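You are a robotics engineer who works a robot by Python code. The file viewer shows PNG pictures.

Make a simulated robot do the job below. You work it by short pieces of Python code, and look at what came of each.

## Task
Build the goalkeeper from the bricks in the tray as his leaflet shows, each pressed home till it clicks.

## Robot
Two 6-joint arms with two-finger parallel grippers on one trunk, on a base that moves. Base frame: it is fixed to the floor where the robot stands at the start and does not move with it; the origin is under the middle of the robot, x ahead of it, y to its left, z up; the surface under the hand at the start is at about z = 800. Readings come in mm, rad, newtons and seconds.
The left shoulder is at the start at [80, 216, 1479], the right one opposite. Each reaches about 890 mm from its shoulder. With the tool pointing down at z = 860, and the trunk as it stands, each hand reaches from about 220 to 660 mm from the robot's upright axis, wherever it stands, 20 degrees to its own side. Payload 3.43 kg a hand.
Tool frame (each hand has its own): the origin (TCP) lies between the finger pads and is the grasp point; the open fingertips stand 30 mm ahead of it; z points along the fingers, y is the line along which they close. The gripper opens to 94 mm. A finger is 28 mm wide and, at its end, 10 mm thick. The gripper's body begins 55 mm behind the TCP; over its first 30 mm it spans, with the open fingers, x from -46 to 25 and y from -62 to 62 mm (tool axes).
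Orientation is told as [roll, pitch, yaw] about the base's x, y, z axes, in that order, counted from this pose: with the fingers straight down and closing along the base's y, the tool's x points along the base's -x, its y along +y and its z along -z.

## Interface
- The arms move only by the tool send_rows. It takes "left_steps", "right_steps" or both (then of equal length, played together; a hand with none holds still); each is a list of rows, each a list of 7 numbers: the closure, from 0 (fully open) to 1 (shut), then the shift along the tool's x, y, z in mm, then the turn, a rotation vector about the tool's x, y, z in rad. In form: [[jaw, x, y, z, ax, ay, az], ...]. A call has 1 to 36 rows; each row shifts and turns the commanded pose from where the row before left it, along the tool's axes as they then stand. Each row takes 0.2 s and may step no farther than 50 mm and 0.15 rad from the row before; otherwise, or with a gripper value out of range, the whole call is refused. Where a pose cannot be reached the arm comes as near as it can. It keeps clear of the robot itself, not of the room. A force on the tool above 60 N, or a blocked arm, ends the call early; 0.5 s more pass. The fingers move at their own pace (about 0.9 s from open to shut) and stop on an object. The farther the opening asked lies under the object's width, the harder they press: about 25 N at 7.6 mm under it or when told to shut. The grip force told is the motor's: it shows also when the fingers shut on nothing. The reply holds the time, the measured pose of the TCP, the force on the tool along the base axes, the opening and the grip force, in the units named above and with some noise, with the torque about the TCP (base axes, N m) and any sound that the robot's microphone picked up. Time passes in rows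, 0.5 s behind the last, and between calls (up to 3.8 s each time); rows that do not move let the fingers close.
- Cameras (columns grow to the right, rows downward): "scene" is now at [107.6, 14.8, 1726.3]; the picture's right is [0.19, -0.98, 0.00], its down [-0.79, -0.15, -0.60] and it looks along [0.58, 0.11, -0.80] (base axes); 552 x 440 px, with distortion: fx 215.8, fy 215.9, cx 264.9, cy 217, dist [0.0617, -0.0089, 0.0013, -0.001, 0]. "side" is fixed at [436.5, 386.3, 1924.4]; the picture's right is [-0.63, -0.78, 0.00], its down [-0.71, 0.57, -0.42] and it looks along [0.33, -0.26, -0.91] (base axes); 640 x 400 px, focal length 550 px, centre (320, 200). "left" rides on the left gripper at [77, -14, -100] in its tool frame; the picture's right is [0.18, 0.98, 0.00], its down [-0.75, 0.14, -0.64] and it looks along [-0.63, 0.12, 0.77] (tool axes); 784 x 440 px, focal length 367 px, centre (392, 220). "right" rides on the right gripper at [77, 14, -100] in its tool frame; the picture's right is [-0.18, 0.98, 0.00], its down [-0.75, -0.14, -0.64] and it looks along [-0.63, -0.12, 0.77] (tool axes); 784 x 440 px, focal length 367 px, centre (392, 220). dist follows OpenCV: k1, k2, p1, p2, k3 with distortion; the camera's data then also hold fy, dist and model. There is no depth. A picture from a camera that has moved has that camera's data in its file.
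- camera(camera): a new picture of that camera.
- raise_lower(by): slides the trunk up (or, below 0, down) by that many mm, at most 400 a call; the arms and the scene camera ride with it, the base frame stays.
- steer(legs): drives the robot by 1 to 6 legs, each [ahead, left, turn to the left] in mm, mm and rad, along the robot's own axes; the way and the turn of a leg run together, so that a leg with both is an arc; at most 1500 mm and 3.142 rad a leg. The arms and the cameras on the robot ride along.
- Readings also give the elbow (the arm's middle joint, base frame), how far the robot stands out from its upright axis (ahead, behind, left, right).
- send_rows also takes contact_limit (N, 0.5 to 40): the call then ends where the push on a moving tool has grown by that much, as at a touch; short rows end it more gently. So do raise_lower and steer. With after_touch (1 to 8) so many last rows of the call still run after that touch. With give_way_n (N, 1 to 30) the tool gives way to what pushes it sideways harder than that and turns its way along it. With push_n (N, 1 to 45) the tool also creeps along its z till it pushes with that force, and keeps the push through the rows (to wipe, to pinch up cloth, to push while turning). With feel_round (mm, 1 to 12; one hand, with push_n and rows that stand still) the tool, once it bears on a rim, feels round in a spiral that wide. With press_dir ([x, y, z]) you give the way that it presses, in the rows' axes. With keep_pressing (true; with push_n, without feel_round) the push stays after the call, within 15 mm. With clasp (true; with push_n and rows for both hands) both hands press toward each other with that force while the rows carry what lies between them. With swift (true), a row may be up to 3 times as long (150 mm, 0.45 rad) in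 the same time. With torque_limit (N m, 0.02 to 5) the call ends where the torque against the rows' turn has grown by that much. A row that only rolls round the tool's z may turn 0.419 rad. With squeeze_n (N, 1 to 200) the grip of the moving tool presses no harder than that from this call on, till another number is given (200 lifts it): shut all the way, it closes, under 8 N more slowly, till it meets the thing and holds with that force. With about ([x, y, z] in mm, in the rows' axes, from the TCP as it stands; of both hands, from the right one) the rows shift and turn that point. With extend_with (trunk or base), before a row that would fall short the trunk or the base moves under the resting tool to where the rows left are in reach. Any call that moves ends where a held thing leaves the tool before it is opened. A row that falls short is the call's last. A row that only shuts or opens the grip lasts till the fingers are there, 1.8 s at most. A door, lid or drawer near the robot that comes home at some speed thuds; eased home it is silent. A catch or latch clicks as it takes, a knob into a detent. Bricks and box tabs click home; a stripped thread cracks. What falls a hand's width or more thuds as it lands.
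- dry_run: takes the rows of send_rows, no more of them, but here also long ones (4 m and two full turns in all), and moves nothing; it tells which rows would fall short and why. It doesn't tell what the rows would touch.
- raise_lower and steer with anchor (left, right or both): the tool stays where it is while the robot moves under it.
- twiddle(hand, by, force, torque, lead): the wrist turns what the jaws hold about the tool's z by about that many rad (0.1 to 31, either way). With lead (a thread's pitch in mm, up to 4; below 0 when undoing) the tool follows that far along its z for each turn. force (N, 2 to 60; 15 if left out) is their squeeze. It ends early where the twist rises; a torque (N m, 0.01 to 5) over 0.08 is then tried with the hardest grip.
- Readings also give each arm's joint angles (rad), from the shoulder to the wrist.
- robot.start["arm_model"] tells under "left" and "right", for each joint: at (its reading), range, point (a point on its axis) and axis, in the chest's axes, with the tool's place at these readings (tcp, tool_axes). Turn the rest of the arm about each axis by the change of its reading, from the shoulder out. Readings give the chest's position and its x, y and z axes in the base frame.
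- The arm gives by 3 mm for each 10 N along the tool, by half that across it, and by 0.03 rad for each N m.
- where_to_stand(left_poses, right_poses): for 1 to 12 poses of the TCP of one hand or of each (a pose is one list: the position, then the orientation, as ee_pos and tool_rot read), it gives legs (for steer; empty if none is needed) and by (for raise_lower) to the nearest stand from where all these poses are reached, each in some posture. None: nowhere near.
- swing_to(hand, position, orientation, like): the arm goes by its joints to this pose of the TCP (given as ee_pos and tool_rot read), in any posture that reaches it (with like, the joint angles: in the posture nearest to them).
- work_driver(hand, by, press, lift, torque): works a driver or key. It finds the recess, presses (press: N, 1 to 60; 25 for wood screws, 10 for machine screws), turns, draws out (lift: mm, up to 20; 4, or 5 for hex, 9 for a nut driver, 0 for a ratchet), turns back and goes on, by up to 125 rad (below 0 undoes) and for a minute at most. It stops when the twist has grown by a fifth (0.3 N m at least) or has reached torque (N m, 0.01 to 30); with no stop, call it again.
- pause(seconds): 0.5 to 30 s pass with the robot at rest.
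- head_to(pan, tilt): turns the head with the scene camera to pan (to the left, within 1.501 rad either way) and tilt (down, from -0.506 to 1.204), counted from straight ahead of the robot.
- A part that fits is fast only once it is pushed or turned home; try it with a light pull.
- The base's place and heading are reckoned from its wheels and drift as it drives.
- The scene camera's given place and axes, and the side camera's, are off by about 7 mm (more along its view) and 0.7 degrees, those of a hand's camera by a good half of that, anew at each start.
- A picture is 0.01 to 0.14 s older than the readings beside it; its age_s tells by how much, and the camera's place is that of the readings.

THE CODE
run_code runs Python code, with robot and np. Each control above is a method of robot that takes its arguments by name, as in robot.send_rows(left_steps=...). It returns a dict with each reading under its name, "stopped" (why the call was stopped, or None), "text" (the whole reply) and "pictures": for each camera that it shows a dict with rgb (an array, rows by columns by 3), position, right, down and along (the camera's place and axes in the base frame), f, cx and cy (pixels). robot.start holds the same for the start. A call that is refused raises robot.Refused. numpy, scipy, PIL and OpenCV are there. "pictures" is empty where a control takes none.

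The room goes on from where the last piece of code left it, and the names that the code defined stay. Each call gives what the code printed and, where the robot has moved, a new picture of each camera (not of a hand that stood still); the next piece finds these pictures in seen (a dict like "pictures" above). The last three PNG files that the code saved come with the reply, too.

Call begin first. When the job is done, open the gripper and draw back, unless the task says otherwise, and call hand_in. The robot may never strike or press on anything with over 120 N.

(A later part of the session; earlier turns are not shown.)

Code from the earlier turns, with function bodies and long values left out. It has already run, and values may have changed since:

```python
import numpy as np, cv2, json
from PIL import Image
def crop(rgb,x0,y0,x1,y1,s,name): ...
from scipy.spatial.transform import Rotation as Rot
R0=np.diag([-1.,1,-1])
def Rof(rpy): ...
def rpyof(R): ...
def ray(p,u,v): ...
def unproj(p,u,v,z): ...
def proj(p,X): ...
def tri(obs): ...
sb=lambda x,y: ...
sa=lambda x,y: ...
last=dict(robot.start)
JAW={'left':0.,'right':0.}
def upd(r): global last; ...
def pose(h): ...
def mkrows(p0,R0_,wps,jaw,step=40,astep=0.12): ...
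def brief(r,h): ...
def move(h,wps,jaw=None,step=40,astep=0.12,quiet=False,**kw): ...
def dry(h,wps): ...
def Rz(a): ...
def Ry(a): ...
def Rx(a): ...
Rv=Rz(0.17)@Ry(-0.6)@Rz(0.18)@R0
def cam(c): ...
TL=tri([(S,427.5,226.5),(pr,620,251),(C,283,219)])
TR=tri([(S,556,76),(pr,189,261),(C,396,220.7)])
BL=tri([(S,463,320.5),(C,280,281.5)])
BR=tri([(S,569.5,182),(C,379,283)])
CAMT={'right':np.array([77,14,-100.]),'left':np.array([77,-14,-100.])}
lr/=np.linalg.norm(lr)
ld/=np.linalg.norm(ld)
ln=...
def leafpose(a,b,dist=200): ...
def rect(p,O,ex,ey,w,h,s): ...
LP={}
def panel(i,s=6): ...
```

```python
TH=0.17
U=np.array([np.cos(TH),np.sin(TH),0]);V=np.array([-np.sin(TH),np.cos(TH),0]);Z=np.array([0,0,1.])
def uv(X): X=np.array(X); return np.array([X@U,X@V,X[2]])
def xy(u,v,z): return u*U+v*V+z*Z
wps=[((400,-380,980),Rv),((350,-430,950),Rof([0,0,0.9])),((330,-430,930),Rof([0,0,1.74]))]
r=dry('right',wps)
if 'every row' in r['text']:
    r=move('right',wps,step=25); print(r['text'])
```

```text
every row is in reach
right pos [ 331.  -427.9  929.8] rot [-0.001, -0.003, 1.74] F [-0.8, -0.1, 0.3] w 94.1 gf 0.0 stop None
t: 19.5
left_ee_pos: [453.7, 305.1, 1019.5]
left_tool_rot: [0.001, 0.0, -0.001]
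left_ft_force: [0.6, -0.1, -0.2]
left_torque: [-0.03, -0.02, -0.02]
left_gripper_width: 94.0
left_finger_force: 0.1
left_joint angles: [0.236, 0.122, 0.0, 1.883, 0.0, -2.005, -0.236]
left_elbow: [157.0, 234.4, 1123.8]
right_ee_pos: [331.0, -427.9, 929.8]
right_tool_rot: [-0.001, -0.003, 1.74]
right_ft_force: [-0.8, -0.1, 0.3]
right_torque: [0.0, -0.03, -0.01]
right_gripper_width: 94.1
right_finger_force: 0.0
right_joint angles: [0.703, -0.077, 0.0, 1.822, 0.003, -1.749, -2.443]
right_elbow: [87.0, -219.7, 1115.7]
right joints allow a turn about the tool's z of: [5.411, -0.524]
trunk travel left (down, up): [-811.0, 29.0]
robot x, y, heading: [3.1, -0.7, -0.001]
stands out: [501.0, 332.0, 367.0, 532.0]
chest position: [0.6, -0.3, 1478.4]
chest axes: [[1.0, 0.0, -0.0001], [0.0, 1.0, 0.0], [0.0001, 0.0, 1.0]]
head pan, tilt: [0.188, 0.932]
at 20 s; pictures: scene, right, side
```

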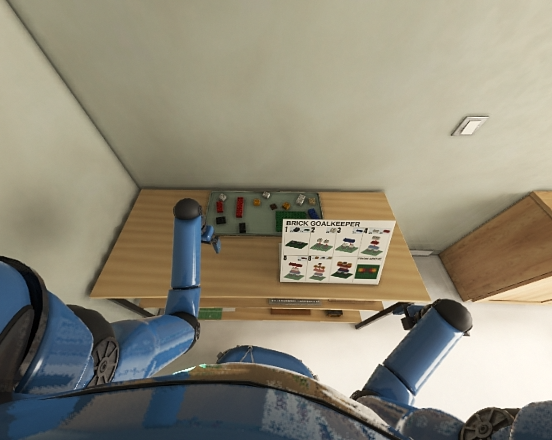

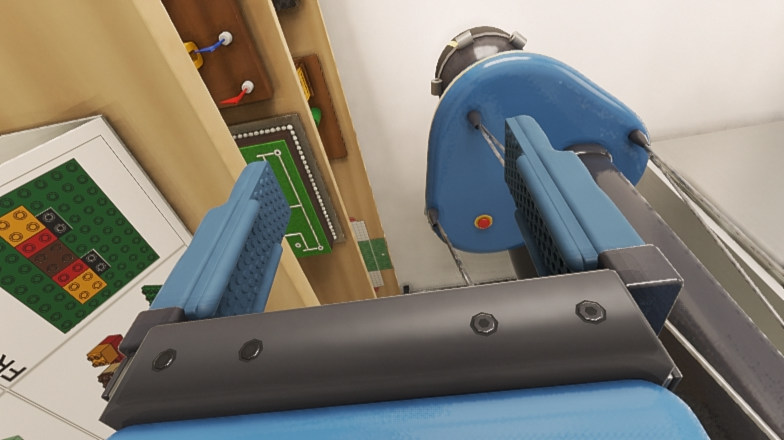

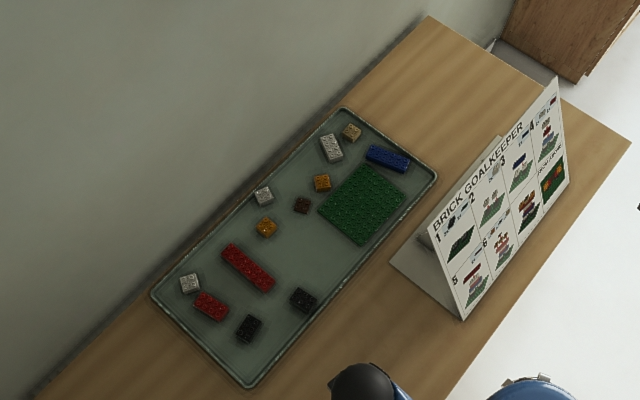

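```python
pr=seen['right'];C=seen['scene'];S=seen['side']
def edge(o1,o2):
    A=[];b=[]
    for p,u,v in (o1,o2):
        d=uv(ray(p,u,v));o=uv(p['position']); A.append([d[2],-d[0]]); b.append(d[2]*o[0]-d[0]*o[2])
    return np.linalg.solve(A,b)
print('low shelf',edge((pr,345,95),(C,290,321.5)))
print('mid shelf',edge((pr,305,100),(C,290,309)))
print('top',edge((pr,208,95),(C,290,298.5)), edge((pr,208,95),(S,500,325)))
for z in (150,250,300,350):
  print(z,[unproj(pr,u,v,z) for u,v in [(428,150),(426,215),(432,88),(485,27),(650,140),(484,222)]])
print(unproj(C,262,348,300))
crop(C['rgb'],180,280,400,400,5,'a.png')
B=dict(tan=(894,-259),w24=(903,-193),blue=(787,-262),o1=(858,-113),br=(854,-42),w1=(935,-2),o2=(879,48),r28=(844,142),w2=(911,245),r24=(843,248),k1=(753,231),k2=(712,113),plate=(775,-137))
for names in (['plate'],['plate','w1'],list(B)[:12]):
    ps=[[*xy(*B[n],840),0,0,TH] for n in names]
    print(names, robot.where_to_stand(left_poses=ps)['text'])
```

```text
low shelf [  661.94 -1075.17]
mid shelf [426.73 433.36]
top [383.   778.81] [376.83 789.56]
150 [array([241.25, -11.08, 150.  ]), array([236.73, 215.76, 150.  ]), array([ 239.56, -178.96,  150.  ]), array([ 131.77, -310.12,  150.  ]), array([-344.38,  -31.77,  150.  ]), array([ 53.04, 247.05, 150.  ])]
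250 [array([251.32, -67.39, 250.  ]), array([247.32, 133.65, 250.  ]), array([ 249.83, -216.17,  250.  ]), array([ 154.3 , -332.41,  250.  ]), array([-267.68,  -85.72,  250.  ]), array([ 84.53, 161.38, 250.  ])]
300 [array([256.36, -95.54, 300.  ]), array([252.61,  92.6 , 300.  ]), array([ 254.96, -234.77,  300.  ]), array([ 165.56, -343.55,  300.  ]), array([-229.33, -112.7 ,  300.  ]), array([100.27, 118.55, 300.  ])]
350 [array([ 261.39, -123.69,  350.  ]), array([257.9 ,  51.54, 350.  ]), array([ 260.09, -253.37,  350.  ]), array([ 176.83, -354.69,  350.  ]), array([-190.98, -139.67,  350.  ]), array([116.01,  75.71, 350.  ])]
[248.43  57.75 300.  ]
['plate'] legs: [[150.0, -150.0, 0.0], [0.0, 0.0, -0.262]]
by: -200.0
['plate', 'w1'] legs: None
by: None
['tan', 'w24', 'blue', 'o1', 'br', 'w1', 'o2', 'r28', 'w2', 'r24', 'k1', 'k2'] legs: None
by: None
at 20 s; pictures: scene, side, a.png
```

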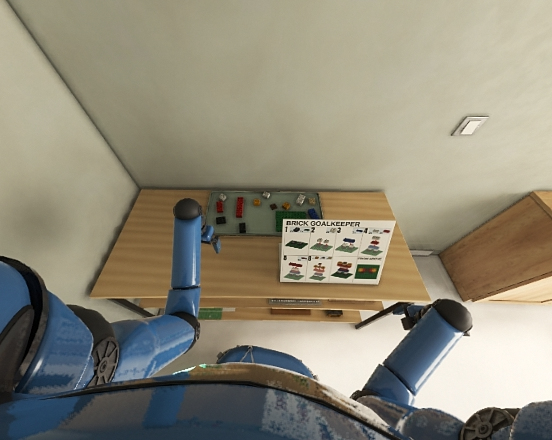

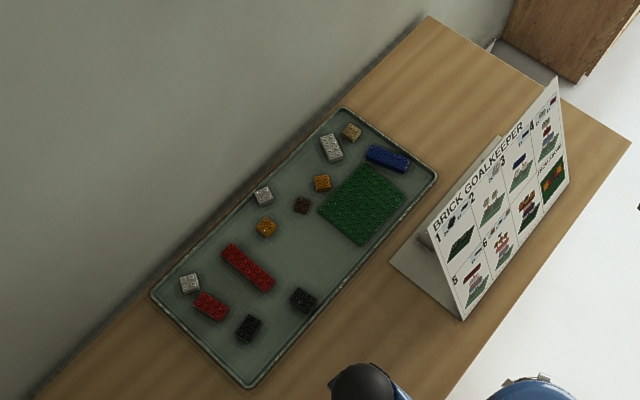

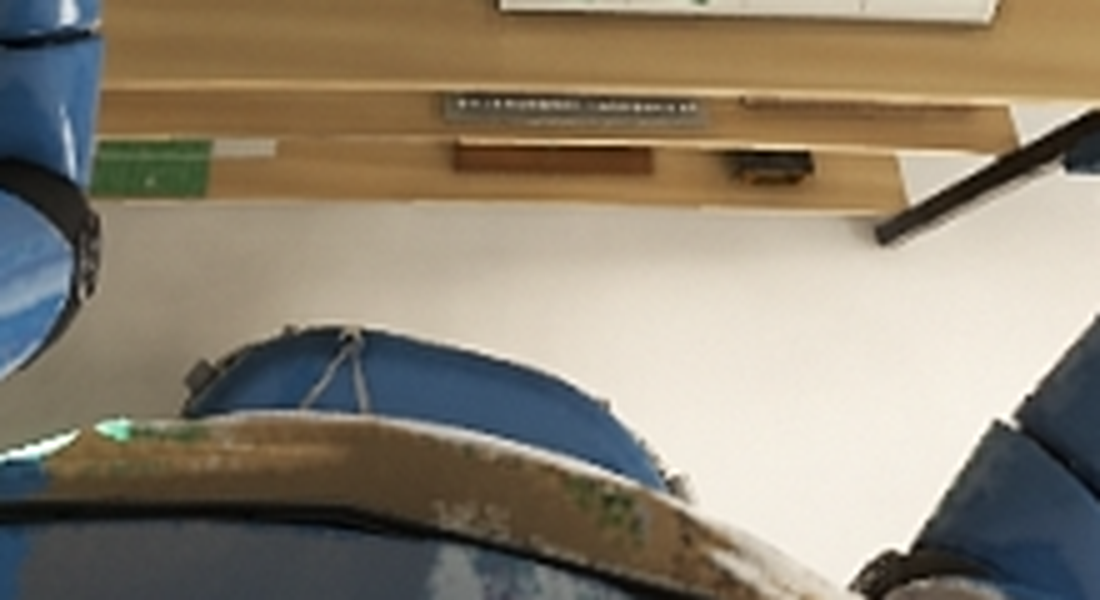

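```python
print('leg foot',uv(unproj(C,356,328,0)),'low shelf',[uv(unproj(C,290,321.5,z)) for z in (100,200)])
r=move('right',[((300,-380,980),Rof([0,0,0.8])),((300,-330,980),Rof([0,0,0]))],step=25)
r=upd(robot.steer(legs=[[0,0,0.17],[70,60,0]]))
print(r['text'])
```

```text
leg foot [ 422.58 -643.87    0.  ] low shelf [array([ 429.68, -169.38,  100.  ]), array([ 409.91, -159.19,  200.  ])]
right pos [ 299.  -328.5  979.7] rot [-0.008, -0.004, -0.006] F [-0.5, -0.5, -0.3] w 94.1 gf 0.0 stop None
t: 25.5
left_ee_pos: [458.1, 446.3, 1017.7]
left_tool_rot: [-0.001, 0.001, 0.167]
left_ft_force: [-0.3, -0.2, 0.1]
left_torque: [-0.01, -0.03, 0.01]
left_gripper_width: 94.0
left_finger_force: 0.1
left_joint angles: [0.236, 0.122, 0.0, 1.883, 0.0, -2.005, -0.236]
left_elbow: [175.3, 328.2, 1123.7]
right_ee_pos: [410.4, -203.7, 979.7]
right_tool_rot: [-0.007, -0.001, 0.164]
right_ft_force: [0.1, -0.4, 0.3]
right_torque: [-0.01, -0.03, 0.0]
right_gripper_width: 94.1
right_finger_force: 0.0
right_joint angles: [0.475, -0.288, 0.0, 2.175, -0.003, -1.88, -0.473]
right_elbow: [106.9, -109.7, 1121.4]
trunk travel left (down, up): [-811.0, 29.0]
robot x, y, heading: [57.6, 68.2, 0.173]
stands out: [503.0, 393.0, 368.0, 390.0]
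chest position: [60.6, 70.2, 1478.5]
chest axes: [[0.9863, 0.1651, -0.0012], [-0.1651, 0.9863, -0.0008], [0.001, 0.001, 1.0]]
head pan, tilt: [0.188, 0.934]
at 25 s; pictures: scene, right, left, side
```

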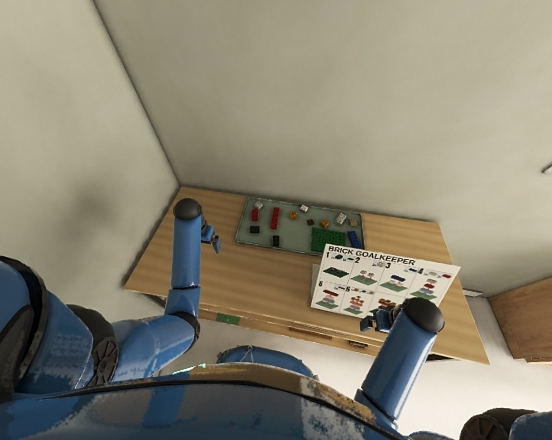

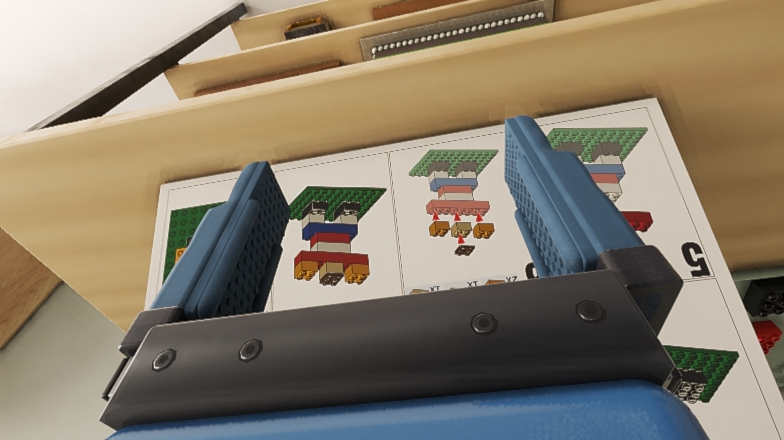

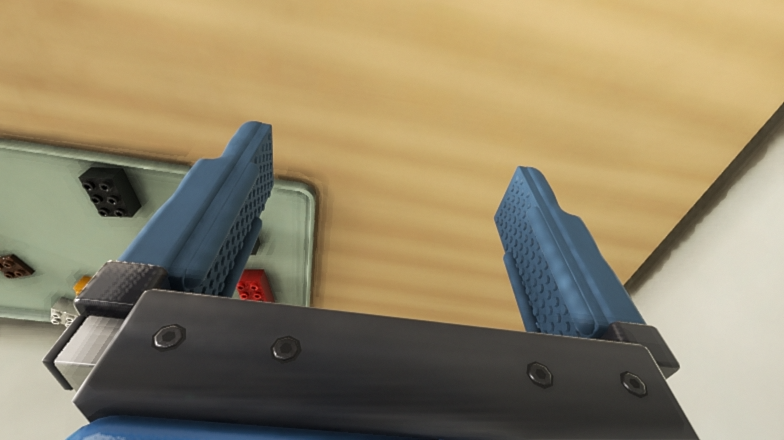

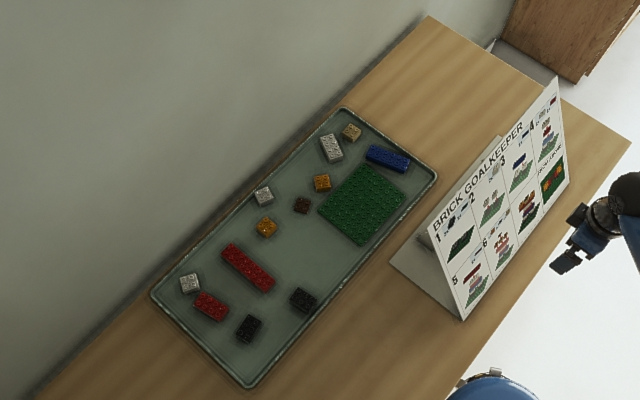

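```python
from scipy.optimize import least_squares
AM=robot.start['arm_model']
def fk(h,q):
    m=AM[h];R=np.eye(3);t=np.zeros(3);pts=[]
    for i in range(7):
        a=np.array(m['axis'][i]);p=np.array(m['point'][i]); pts.append(R@p+t)
        if np.linalg.norm(a)<0.5: continue
        Ri=Rot.from_rotvec(a/np.linalg.norm(a)*(q[i]-m['at'][i])).as_matrix()
        t=R@(p-Ri@p)+t;R=R@Ri
    return R@np.array(m['tcp'])+t,R@np.array(m['tool_axes']).T,pts
def chest(): return np.array(last['chest position']),np.array(last['chest axes']).T
def ik(h,p,R,ch=None,q0=None):
    c,Rc=ch if ch is not None else chest()
    pl=Rc.T@(p-c);Rl=Rc.T@R
    idx=[0,1,3,4,5,6];rg=np.array(AM[h]['range'])[idx]
    q0=np.array(q0 if q0 is not None else [0,0.5,0,1.2,0,-1.7,0.])
    def f(x):
        q=np.zeros(7);q[idx]=x;a,b,_=fk(h,q)
        return np.r_[a-pl,200*Rot.from_matrix(b@Rl.T).as_rotvec()]
    s=least_squares(f,np.clip(q0[idx],rg[:,0]+1e-3,rg[:,1]-1e-3),bounds=(rg[:,0],rg[:,1]))
    q=np.zeros(7);q[idx]=s.x
    pts=[c+Rc@x for x in fk(h,q)[2]]
    return q,np.linalg.norm(s.fun),pts
for h in ('left','right'):
    a,b,_=fk(h,last[h+'_joint angles']);c,Rc=chest();print(c+Rc@a,last[h+'_ee_pos'])
LEAF=np.array([xy(440+150*t,v,805+260*t) for t in np.linspace(0,1,12) for v in np.linspace(-487,-69,30)])
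def leafclear(pts,tcp):
    segs=[(pts[3],pts[4]),(pts[4],pts[5]),(pts[5],tcp)]
    out=[]
    for a,b in segs:
        L=a+np.linspace(0,1,15)[:,None]*(b-a)
        out.append(np.linalg.norm(L[:,None]-LEAF[None],axis=2).min())
    return np.round(out)
def stance(u,v,z,hd=0): return xy(u,v,z),Rz(TH+hd)
def RT(yaw=0): return Rz(TH+yaw)@R0
for dz in (0,-100,-200,-260):
    ch=stance(110,60,1478+dz)
    for nm,P_ in dict(rimL=(818,315,840),rimF=(675,60,840),plate=(777,-137,840)).items():
        q,e,pts=ik('left',xy(*P_),RT(),ch); print(dz,nm,round(e,1),q,leafclear(pts,xy(*P_)))
```

```text
[ 457.06  445.89 1017.8 ] [458.1, 446.3, 1017.7]
[ 409.77 -205.66  979.17] [410.4, -203.7, 979.7]
0 rimL 63.5 [ 0.06  0.83  0.    0.22  0.   -0.87 -0.06] [387. 380. 407.]
0 rimF 1.1 [-0.42  0.78  0.    0.22  0.   -1.    0.42] [240. 152. 156.]
0 plate 123.6 [-0.61  0.87  0.    0.22  0.   -0.76  0.61] [205.  68.  71.]
-100 rimL 21.3 [ 0.06  0.97  0.    0.22  0.   -1.12 -0.06] [376. 376. 431.]
-100 rimF 0.0 [-0.42  0.53  0.    1.04  0.   -1.57  0.42] [234. 154. 156.]
-100 plate 81.7 [-0.61  1.    0.    0.22  0.   -0.97  0.61] [151.  61.  99.]
-200 rimL 0.0 [ 0.06  0.93  0.    0.6   0.   -1.54 -0.06] [369. 371. 447.]
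-200 rimF 0.0 [-0.42  0.54  0.    1.34  0.   -1.87  0.42] [218. 155. 156.]
-200 plate 51.6 [-0.61  1.14  0.    0.22  0.   -1.18  0.61] [110.  54. 129.]
-260 rimL 0.0 [ 0.06  0.92  0.    0.82  0.   -1.74 -0.06] [367. 373. 447.]
-260 rimF 6.2 [-0.42  0.58  0.    1.45  0.   -2.01  0.42] [210. 156. 156.]
-260 plate 39.0 [-0.61  1.22  0.    0.22  0.   -1.3   0.61] [ 94.  52. 143.]
at 25 s; pictures: none, as the robot has not moved
```

```python
def RTt(tilt,yaw=0): return Rz(TH+yaw)@Ry(-tilt)@R0
wr=[(xy(330,-290,1040),RTt(0.4,-0.3)),(xy(310,-330,1110),RTt(0.85,-0.5))]
wl=[(xy(600,330,1080),RTt(0.15)),(xy(690,290,1160),RTt(0.25))]
a=dry('right',wr);b=dry('left',wl)
if 'every row' in a['text'] and 'every row' in b['text']:
    move('right',wr,step=25);move('left',wl,step=25)
    r=upd(robot.steer(legs=[[30,0,0]]))
    r=upd(robot.raise_lower(by=-200)); print(r['text'])
    upd(robot.head_to(pan=0.1,tilt=0.85))
```

```text
right hand would fall short: row 1, 2, 3, 4 (row 1: the arm would meet the robot's body; short by 28.0 mm and 0.192 rad; no clear posture reaches the last pose from here; it does with the base 0.0 mm ahead and 200.0 to the left; with extend_with the robot looks for a place from which the rows are in reach)
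every row is in reach
at 25 s; pictures: scene, side
```

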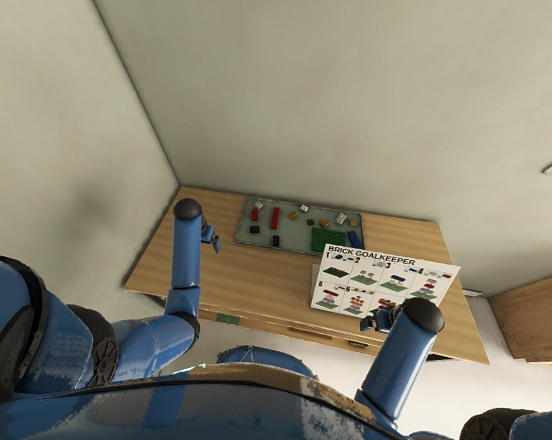

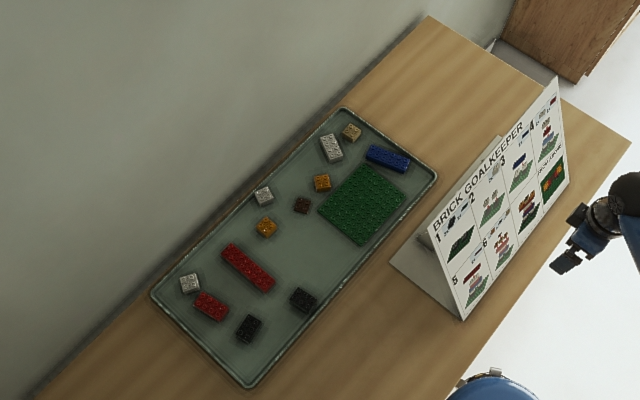

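```python
wr=[(xy(350,-380,1000),RTt(0.1,-0.5)),(xy(300,-520,1080),RTt(0.45,-1.0)),(xy(240,-560,1120),RTt(0.6,-1.25))]
a=dry('right',wr)
for w in wr: print(ik('right',*w)[:2])
if 'every row' in a['text']:
    move('right',wr,step=25);move('left',wl,step=25)
    r=upd(robot.steer(legs=[[30,0,0]]))
    r=upd(robot.raise_lower(by=-200)); print(r['text'])
    upd(robot.head_to(pan=0.1,tilt=0.85))
```

```text
every row is in reach
(array([ 0.86, -0.18,  0.  ,  2.14,  0.04, -1.87, -0.35]), np.float64(2.1034997461288419e-13))
(array([ 1.23, -0.04,  0.  ,  2.21,  0.1 , -1.73, -0.19]), np.float64(2.7952693888532323e-13))
(array([ 1.39, -0.02,  0.  ,  2.28,  0.08, -1.67, -0.11]), np.float64(1.6399890332494363e-13))
right pos [ 328.9 -513.2 1119.6] rot [0.003, -0.6, -1.08] F [-0.4, -0.9, -0.8] w 94.1 gf 0.1 stop None
left pos [ 630.6  402.3 1159.3] rot [-0.004, -0.249, 0.169] F [-0.5, 0.6, -0.3] w 94.0 gf 0.0 stop None
t: 35.9
left_ee_pos: [661.4, 407.3, 960.2]
left_tool_rot: [-0.005, -0.251, 0.168]
left_ft_force: [-0.7, 0.0, 0.8]
left_torque: [-0.01, -0.01, 0.0]
left_gripper_width: 94.0
left_finger_force: 0.0
left_joint angles: [0.037, 0.538, 0.0, 1.707, 0.012, -1.995, -0.028]
left_elbow: [346.0, 344.7, 986.9]
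right_ee_pos: [360.5, -509.5, 920.6]
right_tool_rot: [0.004, -0.6, -1.081]
right_ft_force: [0.7, -0.7, -0.5]
right_torque: [0.0, -0.01, -0.02]
right_gripper_width: 94.1
right_finger_force: 0.0
right_joint angles: [1.395, -0.023, 0.0, 2.274, 0.089, -1.655, -0.115]
right_elbow: [215.2, -150.7, 918.0]
trunk travel left (down, up): [-611.0, 229.0]
robot x, y, heading: [90.7, 77.0, 0.165]
stands out: [649.0, 386.0, 360.0, 664.0]
chest position: [89.5, 74.6, 1280.8]
chest axes: [[0.9863, 0.1651, 0.0001], [-0.1651, 0.9863, -0.0001], [-0.0001, 0.0, 1.0]]
head pan, tilt: [0.188, 0.932]
at 37 s; pictures: scene, right, left, side
```

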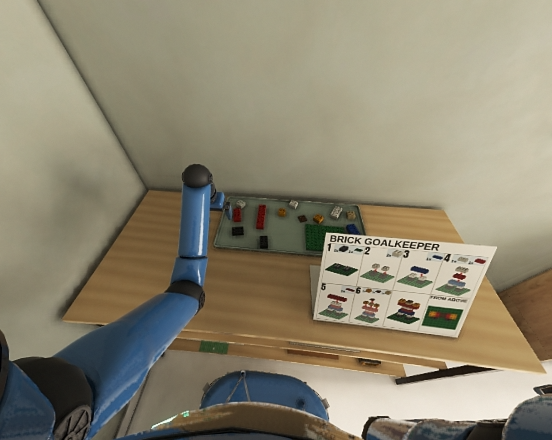

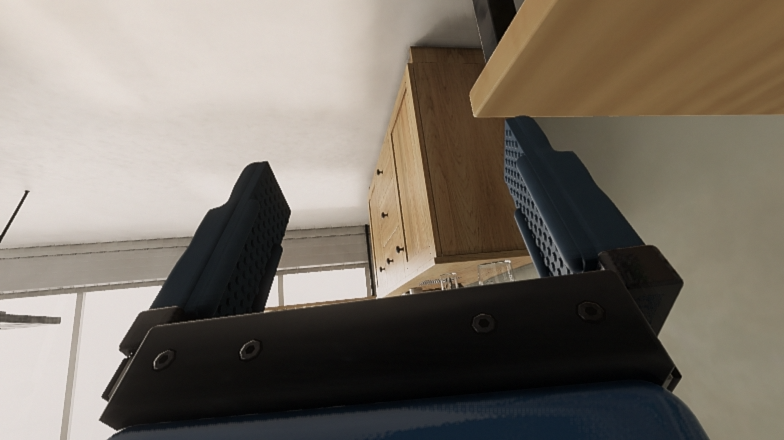

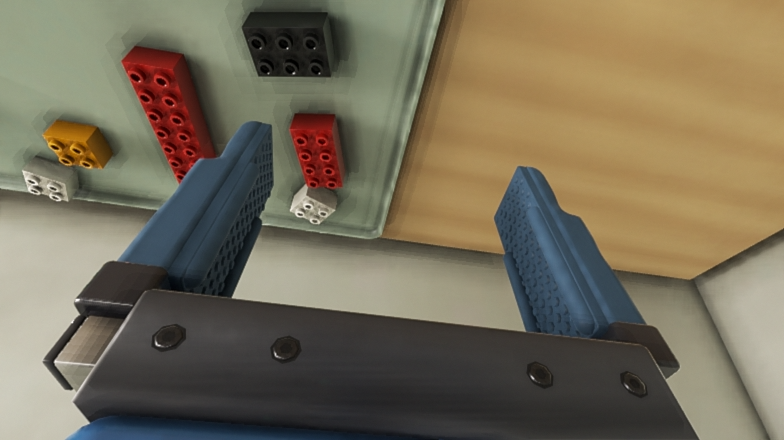

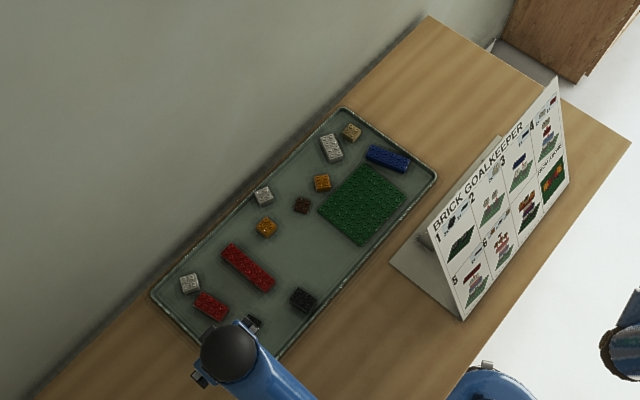

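```python
S0=robot.start['pictures']['side']
move('left',[(xy(690,420,900),RT())],step=25)
V1=cam('left')
move('left',[(xy(690,420,845),RT())],step=25)
V2=cam('left')
r=move('left',[(xy(690,420,815),RT())],step=2,contact_limit=3)
r=upd(robot.pause(seconds=0.6));brief(r,'left')
move('left',[(xy(690,420,900),RT())],step=25)
move('left',[(xy(690,300,900),RT())],step=25)
V3=cam('left')
Image.fromarray(V1['rgb']).save('a.png');Image.fromarray(V2['rgb']).save('b.png')
```

```text
left pos [652.2 429.  949.2] rot [0.003, -0.212, 0.167] F [0.0, -0.6, -0.5] w 94.0 gf 0.0 stop None
left pos [610.3 530.9 843.7] rot [-0.006, 0.006, 0.166] F [0.9, -0.3, 0.1] w 94.0 gf 0.0 stop None
left pos [609.6 530.4 830.8] rot [-0.004, 0.005, 0.174] F [0.4, 0.1, 0.8] w 94.0 gf 0.0 stop stopped in row 10 (left hand): the force on the tool changed by as much as was asked; the commanded pose now lies on the row's line, as far along as the tool got
left pos [609.5 530.4 830.8] rot [-0.004, 0.005, 0.174] F [-0.1, 0.2, 0.2] w 93.9 gf 0.2 stop None
left pos [608.8 530.3 894.6] rot [0.006, -0.008, 0.168] F [0.3, 0.5, -0.4] w 94.0 gf 0.1 stop None
left pos [612.9 517.8 893.5] rot [0.006, -0.008, 0.17] F [0.7, 0.2, -0.2] w 94.0 gf 0.0 stop None
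at 44 s; pictures: scene, left, side, a.png, b.png
```

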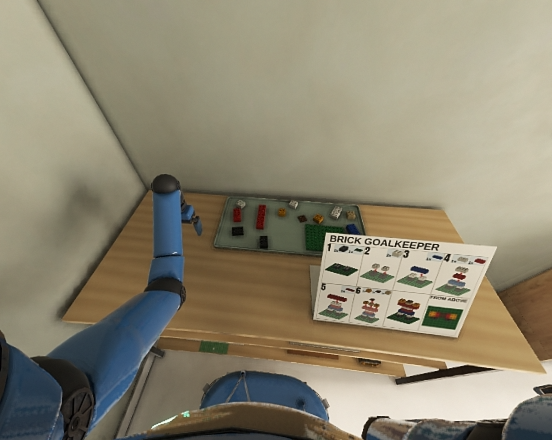

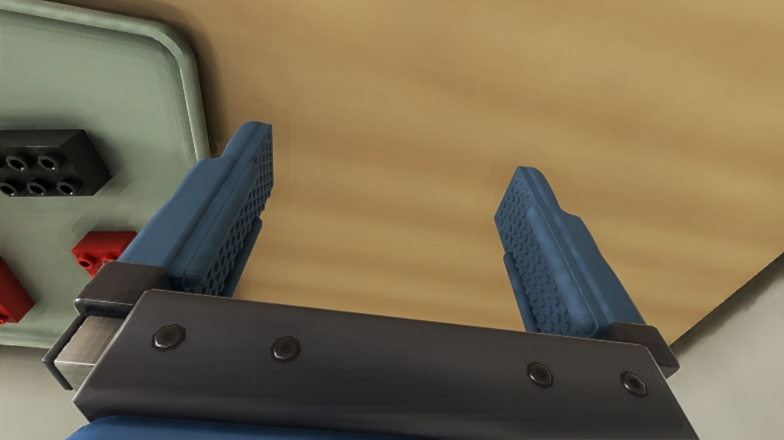

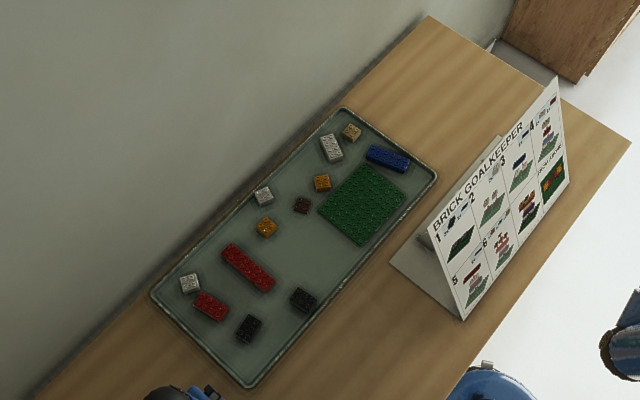

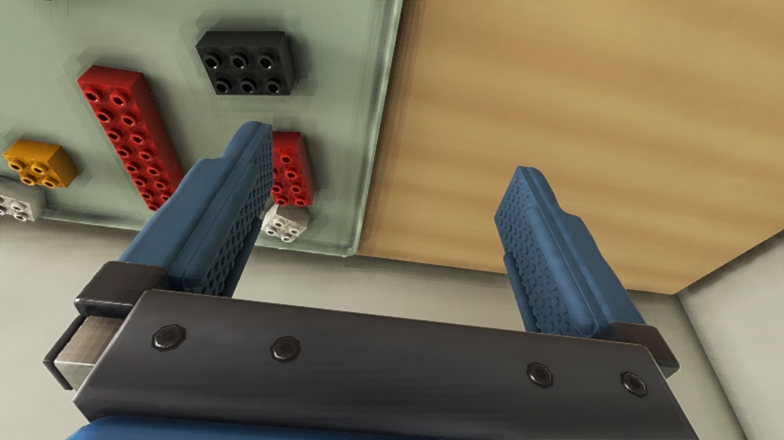

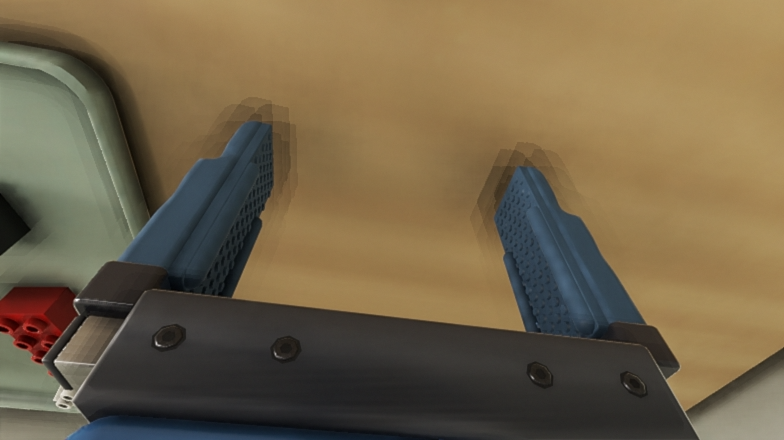

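```python
_move=move
def move(h,wps,check=True,**kw):
    if check:
        for (p,R) in wps:
            q,e,pts=ik(h,np.array(p,float),R if R is not None else pose(h)[1],q0=last[h+'_joint angles'])
            if e>0.5 or abs(q[5])>1.995 or q[3]<0.3: raise RuntimeError(f'unreachable {uv(p)} q={q} e={e}')
    quiet=kw.pop('quiet',False)
    r=_move(h,wps,quiet=True,**kw)
    p,R=pose(h); err=uv(p-wps[-1][0]); er=Rot.from_matrix(R@wps[-1][1].T).as_rotvec() if wps[-1][1] is not None else np.zeros(3)
    if not quiet: print(h,'uvz',uv(p),'err',err,np.round(uv(er)*1000),'F',uv(r[h+'_ft_force']),'w',r[h+'_gripper_width'],'gf',r[h+'_finger_force'],'stop',r['stopped'] and r['stopped'][:90],sounds(r))
    return r
def sounds(r): return [l for l in r['text'].split('\n') if any(w in l.lower() for w in('sound','heard','click','thud','micro'))]
crop(V2['rgb'],0,20,260,280,4,'a.png');crop(V3['rgb'],0,0,260,200,4,'b.png')
for V_,pts in ((V2,[(120,160),(140,215),(122,200),(100,165),(20,45),(10,70),(10,85)]),(V3,[(202,100),(188,100),(180,100),(100,12),(100,25),(100,35)]),(V1,[(381,130),(372,130),(363,130)])):
    for z in (801,812,820): print(z,[uv(unproj(V_,*q,z))[:2] for q in pts])
```

```text
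801 [array([719.3 , 300.89]), array([751.29, 301.81]), array([742.95, 295.52]), array([723.75, 291.23]), array([674.73, 278.57]), array([685.18, 270.78]), array([691.45, 268.09])]
812 [array([711.23, 308.97]), array([740.76, 309.82]), array([733.06, 304.01]), array([715.33, 300.05]), array([670.09, 288.36]), array([679.73, 281.18]), array([685.52, 278.69])]
820 [array([705.35, 314.84]), array([733.1 , 315.64]), array([725.86, 310.19]), array([709.21, 306.47]), array([666.71, 295.49]), array([675.76, 288.74]), array([681.2, 286.4])]
801 [array([709.54, 307.68]), array([710.89, 300.38]), array([711.66, 296.21]), array([674.74, 267.91]), array([680.54, 266.17]), array([685.17, 264.79])]
812 [array([704.03, 312.53]), array([705.3 , 305.65]), array([706.03, 301.72]), array([671.23, 275.06]), array([676.7 , 273.42]), array([681.07, 272.12])]
820 [array([700.02, 316.06]), array([701.23, 309.49]), array([701.93, 305.73]), array([668.69, 280.26]), array([673.91, 278.7 ]), array([678.08, 277.45])]
801 [array([799.61, 312.43]), array([801.04, 305.62]), array([802.48, 298.79])]
812 [array([790.99, 311.69]), array([792.35, 305.2 ]), array([793.72, 298.7 ])]
820 [array([784.72, 311.14]), array([786.03, 304.89]), array([787.35, 298.63])]
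at 44 s; pictures: a.png, b.png
```

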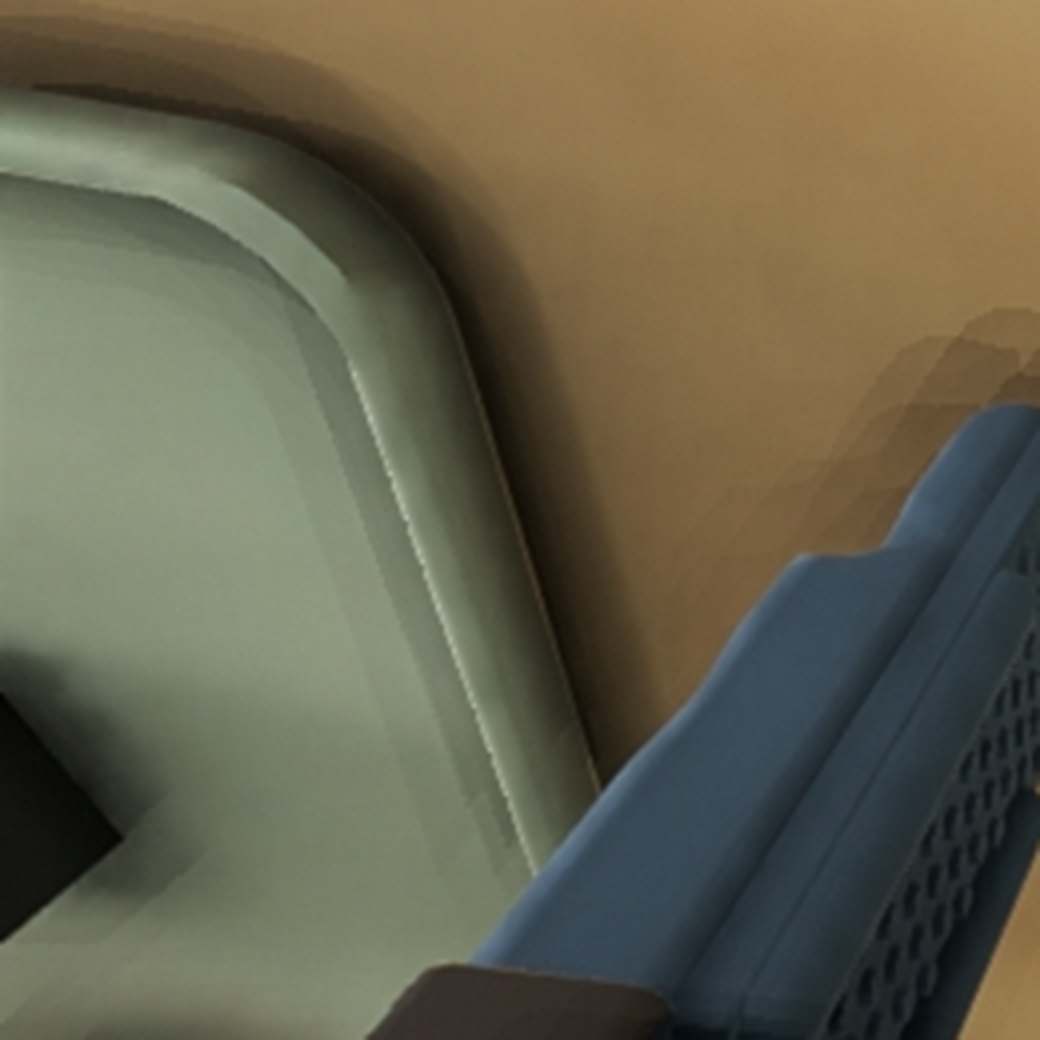

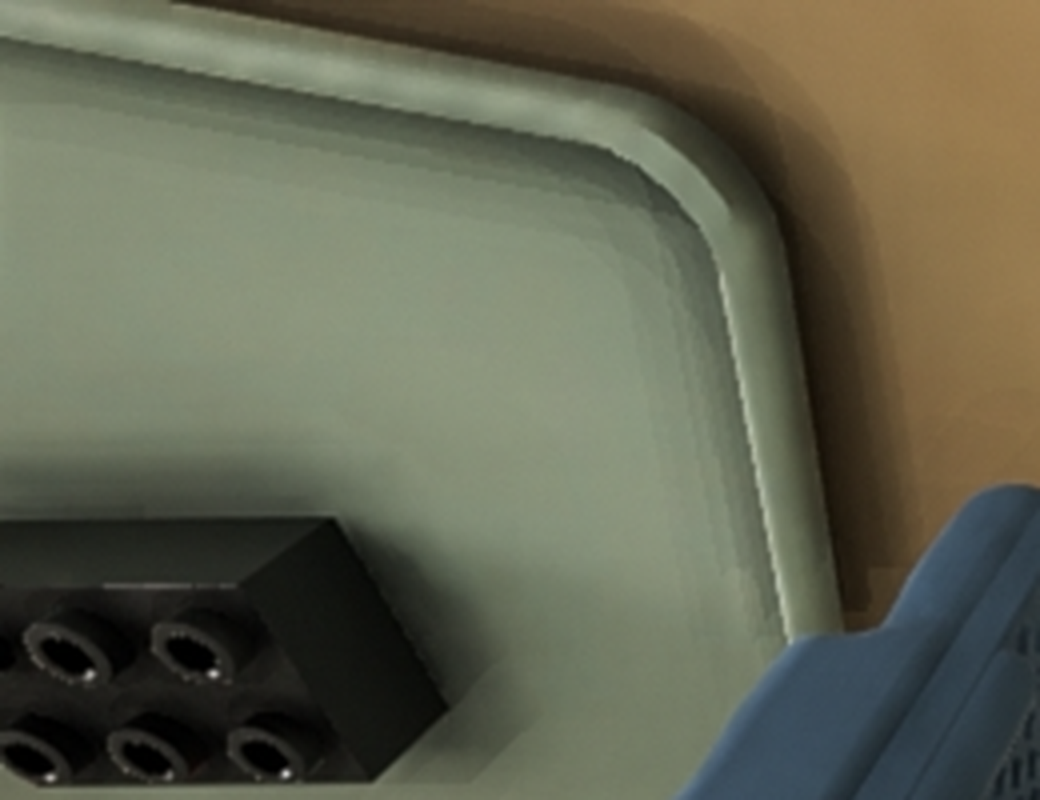

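```python
def jawfor(w): return float(np.clip(1-w/94.,0,1))
def grip(h,w=None,jaw=None,n=1,**kw):
    JAW[h]=jawfor(w) if w is not None else jaw
    r=upd(robot.send_rows(**{h+'_steps':[[JAW[h],0,0,0,0,0,0]]*n},**kw)); print(h,'w',r[h+'_gripper_width'],'gf',r[h+'_finger_force'],'F',uv(r[h+'_ft_force']),r['stopped'],sounds(r)); return r
move('left',[(xy(740,380,885),RT()),(xy(805,308,870),RT())],step=20,jaw=jawfor(30))
V4=cam('left')
move('left',[(xy(810,308,852),RT())],step=10)
V5=cam('left')
Image.fromarray(V4['rgb']).save('a.png')
```

```text
left uvz [805.16 309.44 870.3 ] err [0.16 1.44 0.3 ] [-2. -3.  2.] F [-0.13 -0.18  0.1 ] w 29.6 gf 0.0 stop None []
left uvz [810.13 307.07 851.1 ] err [ 0.13 -0.93 -0.9 ] [-4. -3. -1.] F [ 0.29 -0.66  0.5 ] w 29.6 gf 0.0 stop None []
at 47 s; pictures: scene, left, side, a.png
```

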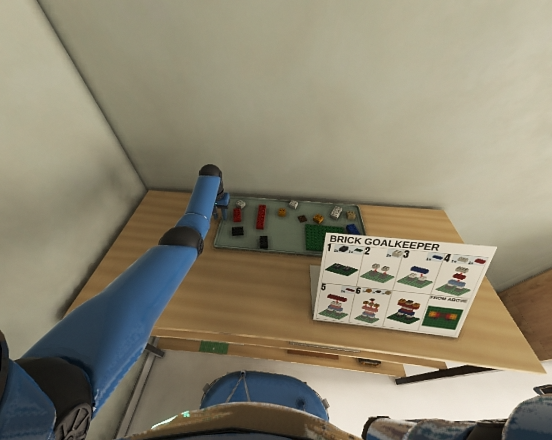

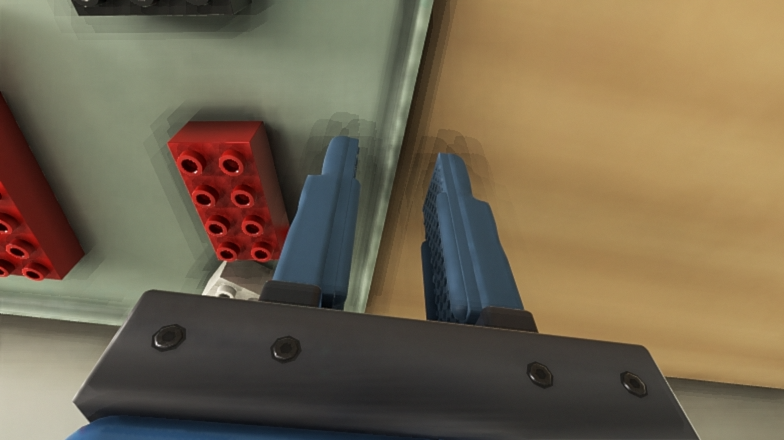

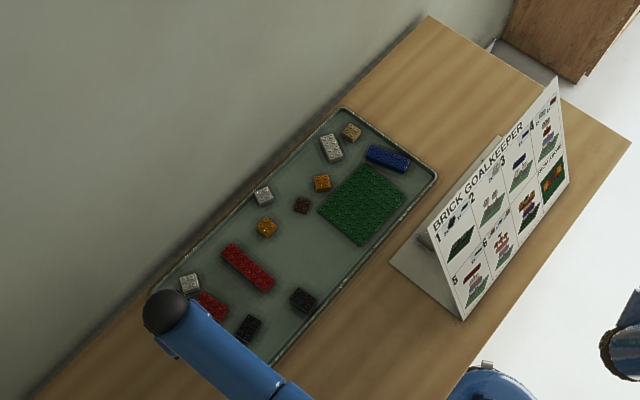

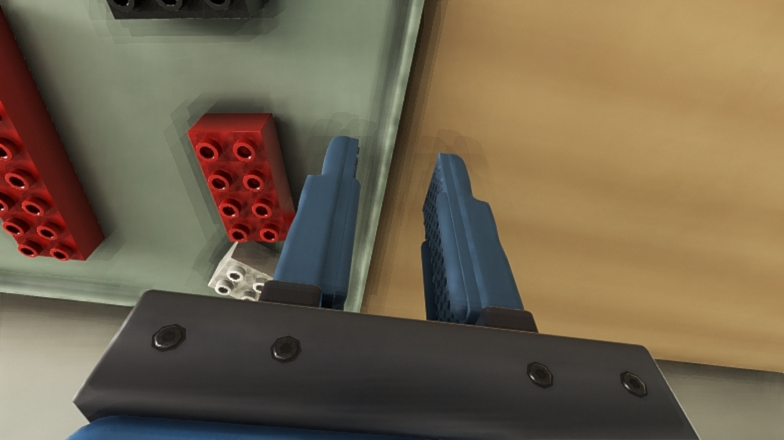

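```python
r=move('left',[(xy(810,307,828),RT())],step=2,contact_limit=3)
p,R=pose('left')
move('left',[(p+Z*1.0,RT())])
r=grip('left',jaw=1,squeeze_n=10)
r=upd(robot.pause(seconds=0.6));print(uv(r['left_ee_pos']),uv(r['left_ft_force']),r['left_gripper_width'],r['left_finger_force'])
```

```text
left uvz [810.58 308.51 833.5 ] err [0.58 1.51 5.5 ] [2. 0. 1.] F [1.12 0.62 0.6 ] w 29.6 gf 0.1 stop stopped in row 12 (left hand): the force on the tool changed by as much as was asked; the  []
left uvz [810.19 308.58 834.5 ] err [-0.39  0.07  0.  ] [2. 2. 1.] F [-0.77  0.23  0.  ] w 29.6 gf 0.0 stop None []
left w 4.0 gf 9.6 F [-0.77 -2.71  1.5 ] None []
[810.61 308.1  834.3 ] [ 0.15 -3.27 -0.7 ] 4.0 10.0
at 53 s; pictures: scene, left, side
```

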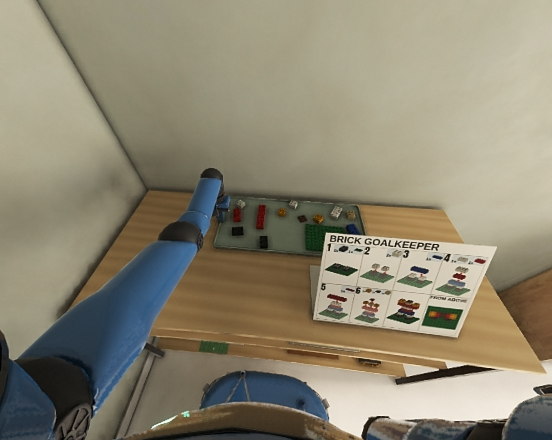

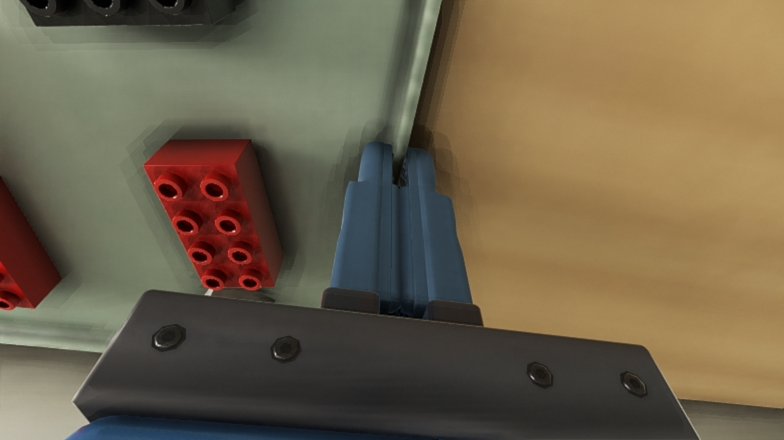

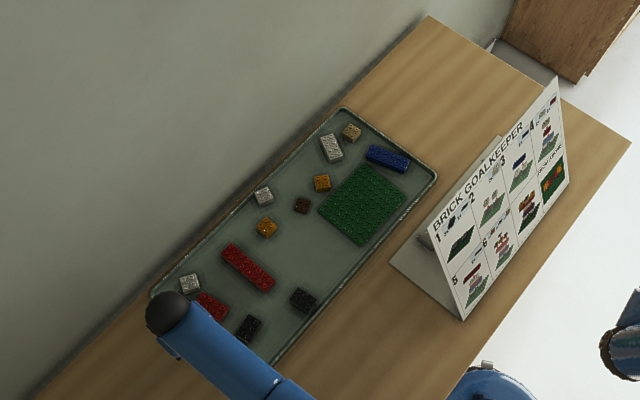

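```python
grip('left',jaw=1,squeeze_n=200)
p,R=pose('left')
r=move('left',[(p+V*15-U*3,RT())],step=1.5,contact_limit=7)
r=upd(robot.pause(seconds=0.6));print(uv(r['left_ee_pos']),uv(r['left_ft_force']),r['left_gripper_width'],r['left_finger_force'],r['left_torque'])
S1=cam('side')
d=np.abs(S1['rgb'].astype(int)-S0['rgb']).sum(2)
Image.fromarray(np.clip(d*2,0,255).astype(np.uint8)).save('a.png')
```

```text
left w 3.8 gf 24.7 F [ 0.33 -2.19  0.7 ] None []
left uvz [807.82 321.97 834.8 ] err [ 0.21 -1.13  0.5 ] [-6.  0.  0.] F [ 1.2  -3.66 -0.2 ] w 4.1 gf 25.1 stop None []
[807.72 321.99 834.8 ] [ 0.44 -3.93 -0.5 ] 3.8 24.9 [-0.04, 0.06, 0.27]
at 57 s; pictures: scene, left, side, a.png
```

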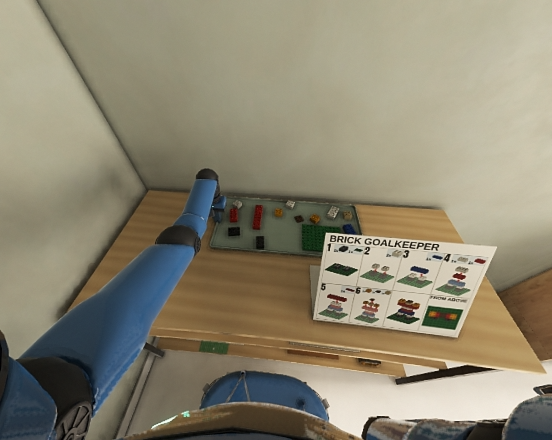

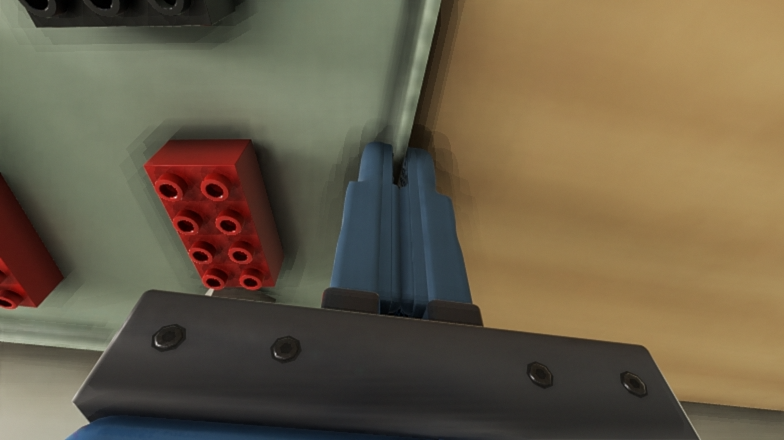

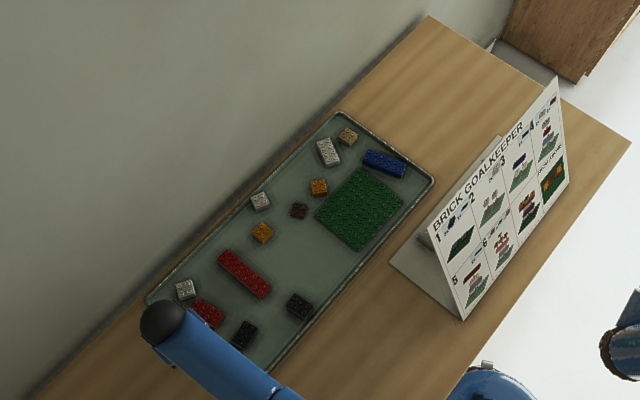

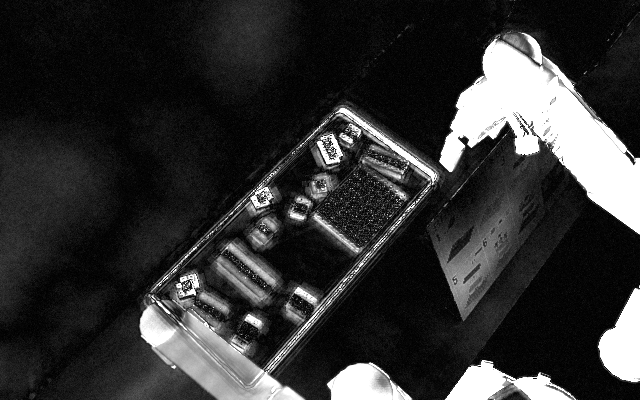

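```python
print('corner',uv(unproj(V1,678,294,801)),uv(unproj(V3,784,252,801)),uv(unproj(V3,680,340,801)))
r=upd(robot.raise_lower(by=-55,anchor='left'));print(r['stopped'],uv(r['left_ee_pos']),uv(r['left_ft_force']),r['chest position'],r['left_joint angles'])
r=move('left',[(xy(806,520,834.8),RT())],step=5,contact_limit=10)
print(r['left_joint angles'],r['left_torque'])
```

```text
corner [977.15 725.67 801.  ] [752.41 715.21 801.  ] [872.83 720.98 801.  ]
None [805.98 323.71 836.  ] [ 0.45 -2.11  0.3 ] [90.1, 74.6, 1229.5] [0.086, 0.901, 0.0, 0.808, 0.002, -1.707, -0.08]
Traceback (most recent call last):
  File "code20", line 4, in <module>
    r=move('left',[(xy(806,520,834.8),RT())],step=5,contact_limit=10)
  File "code16", line 7, in move
    if e>0.5 or abs(q[5])>1.995 or q[3]<0.3: raise RuntimeError(f'unreachable {uv(p)} q={q} e={e}')
                                             ^^^^^^^^^^^^^^^^^^^^^^^^^^^^^^^^^^^^^^^^^^^^^^^^^^^^^^
RuntimeError: unreachable [806.  520.  834.8] q=[ 0.38  1.19  0.    0.22  0.   -1.37 -0.38] e=9.582111051717694
at 59 s; pictures: scene, right, side
```

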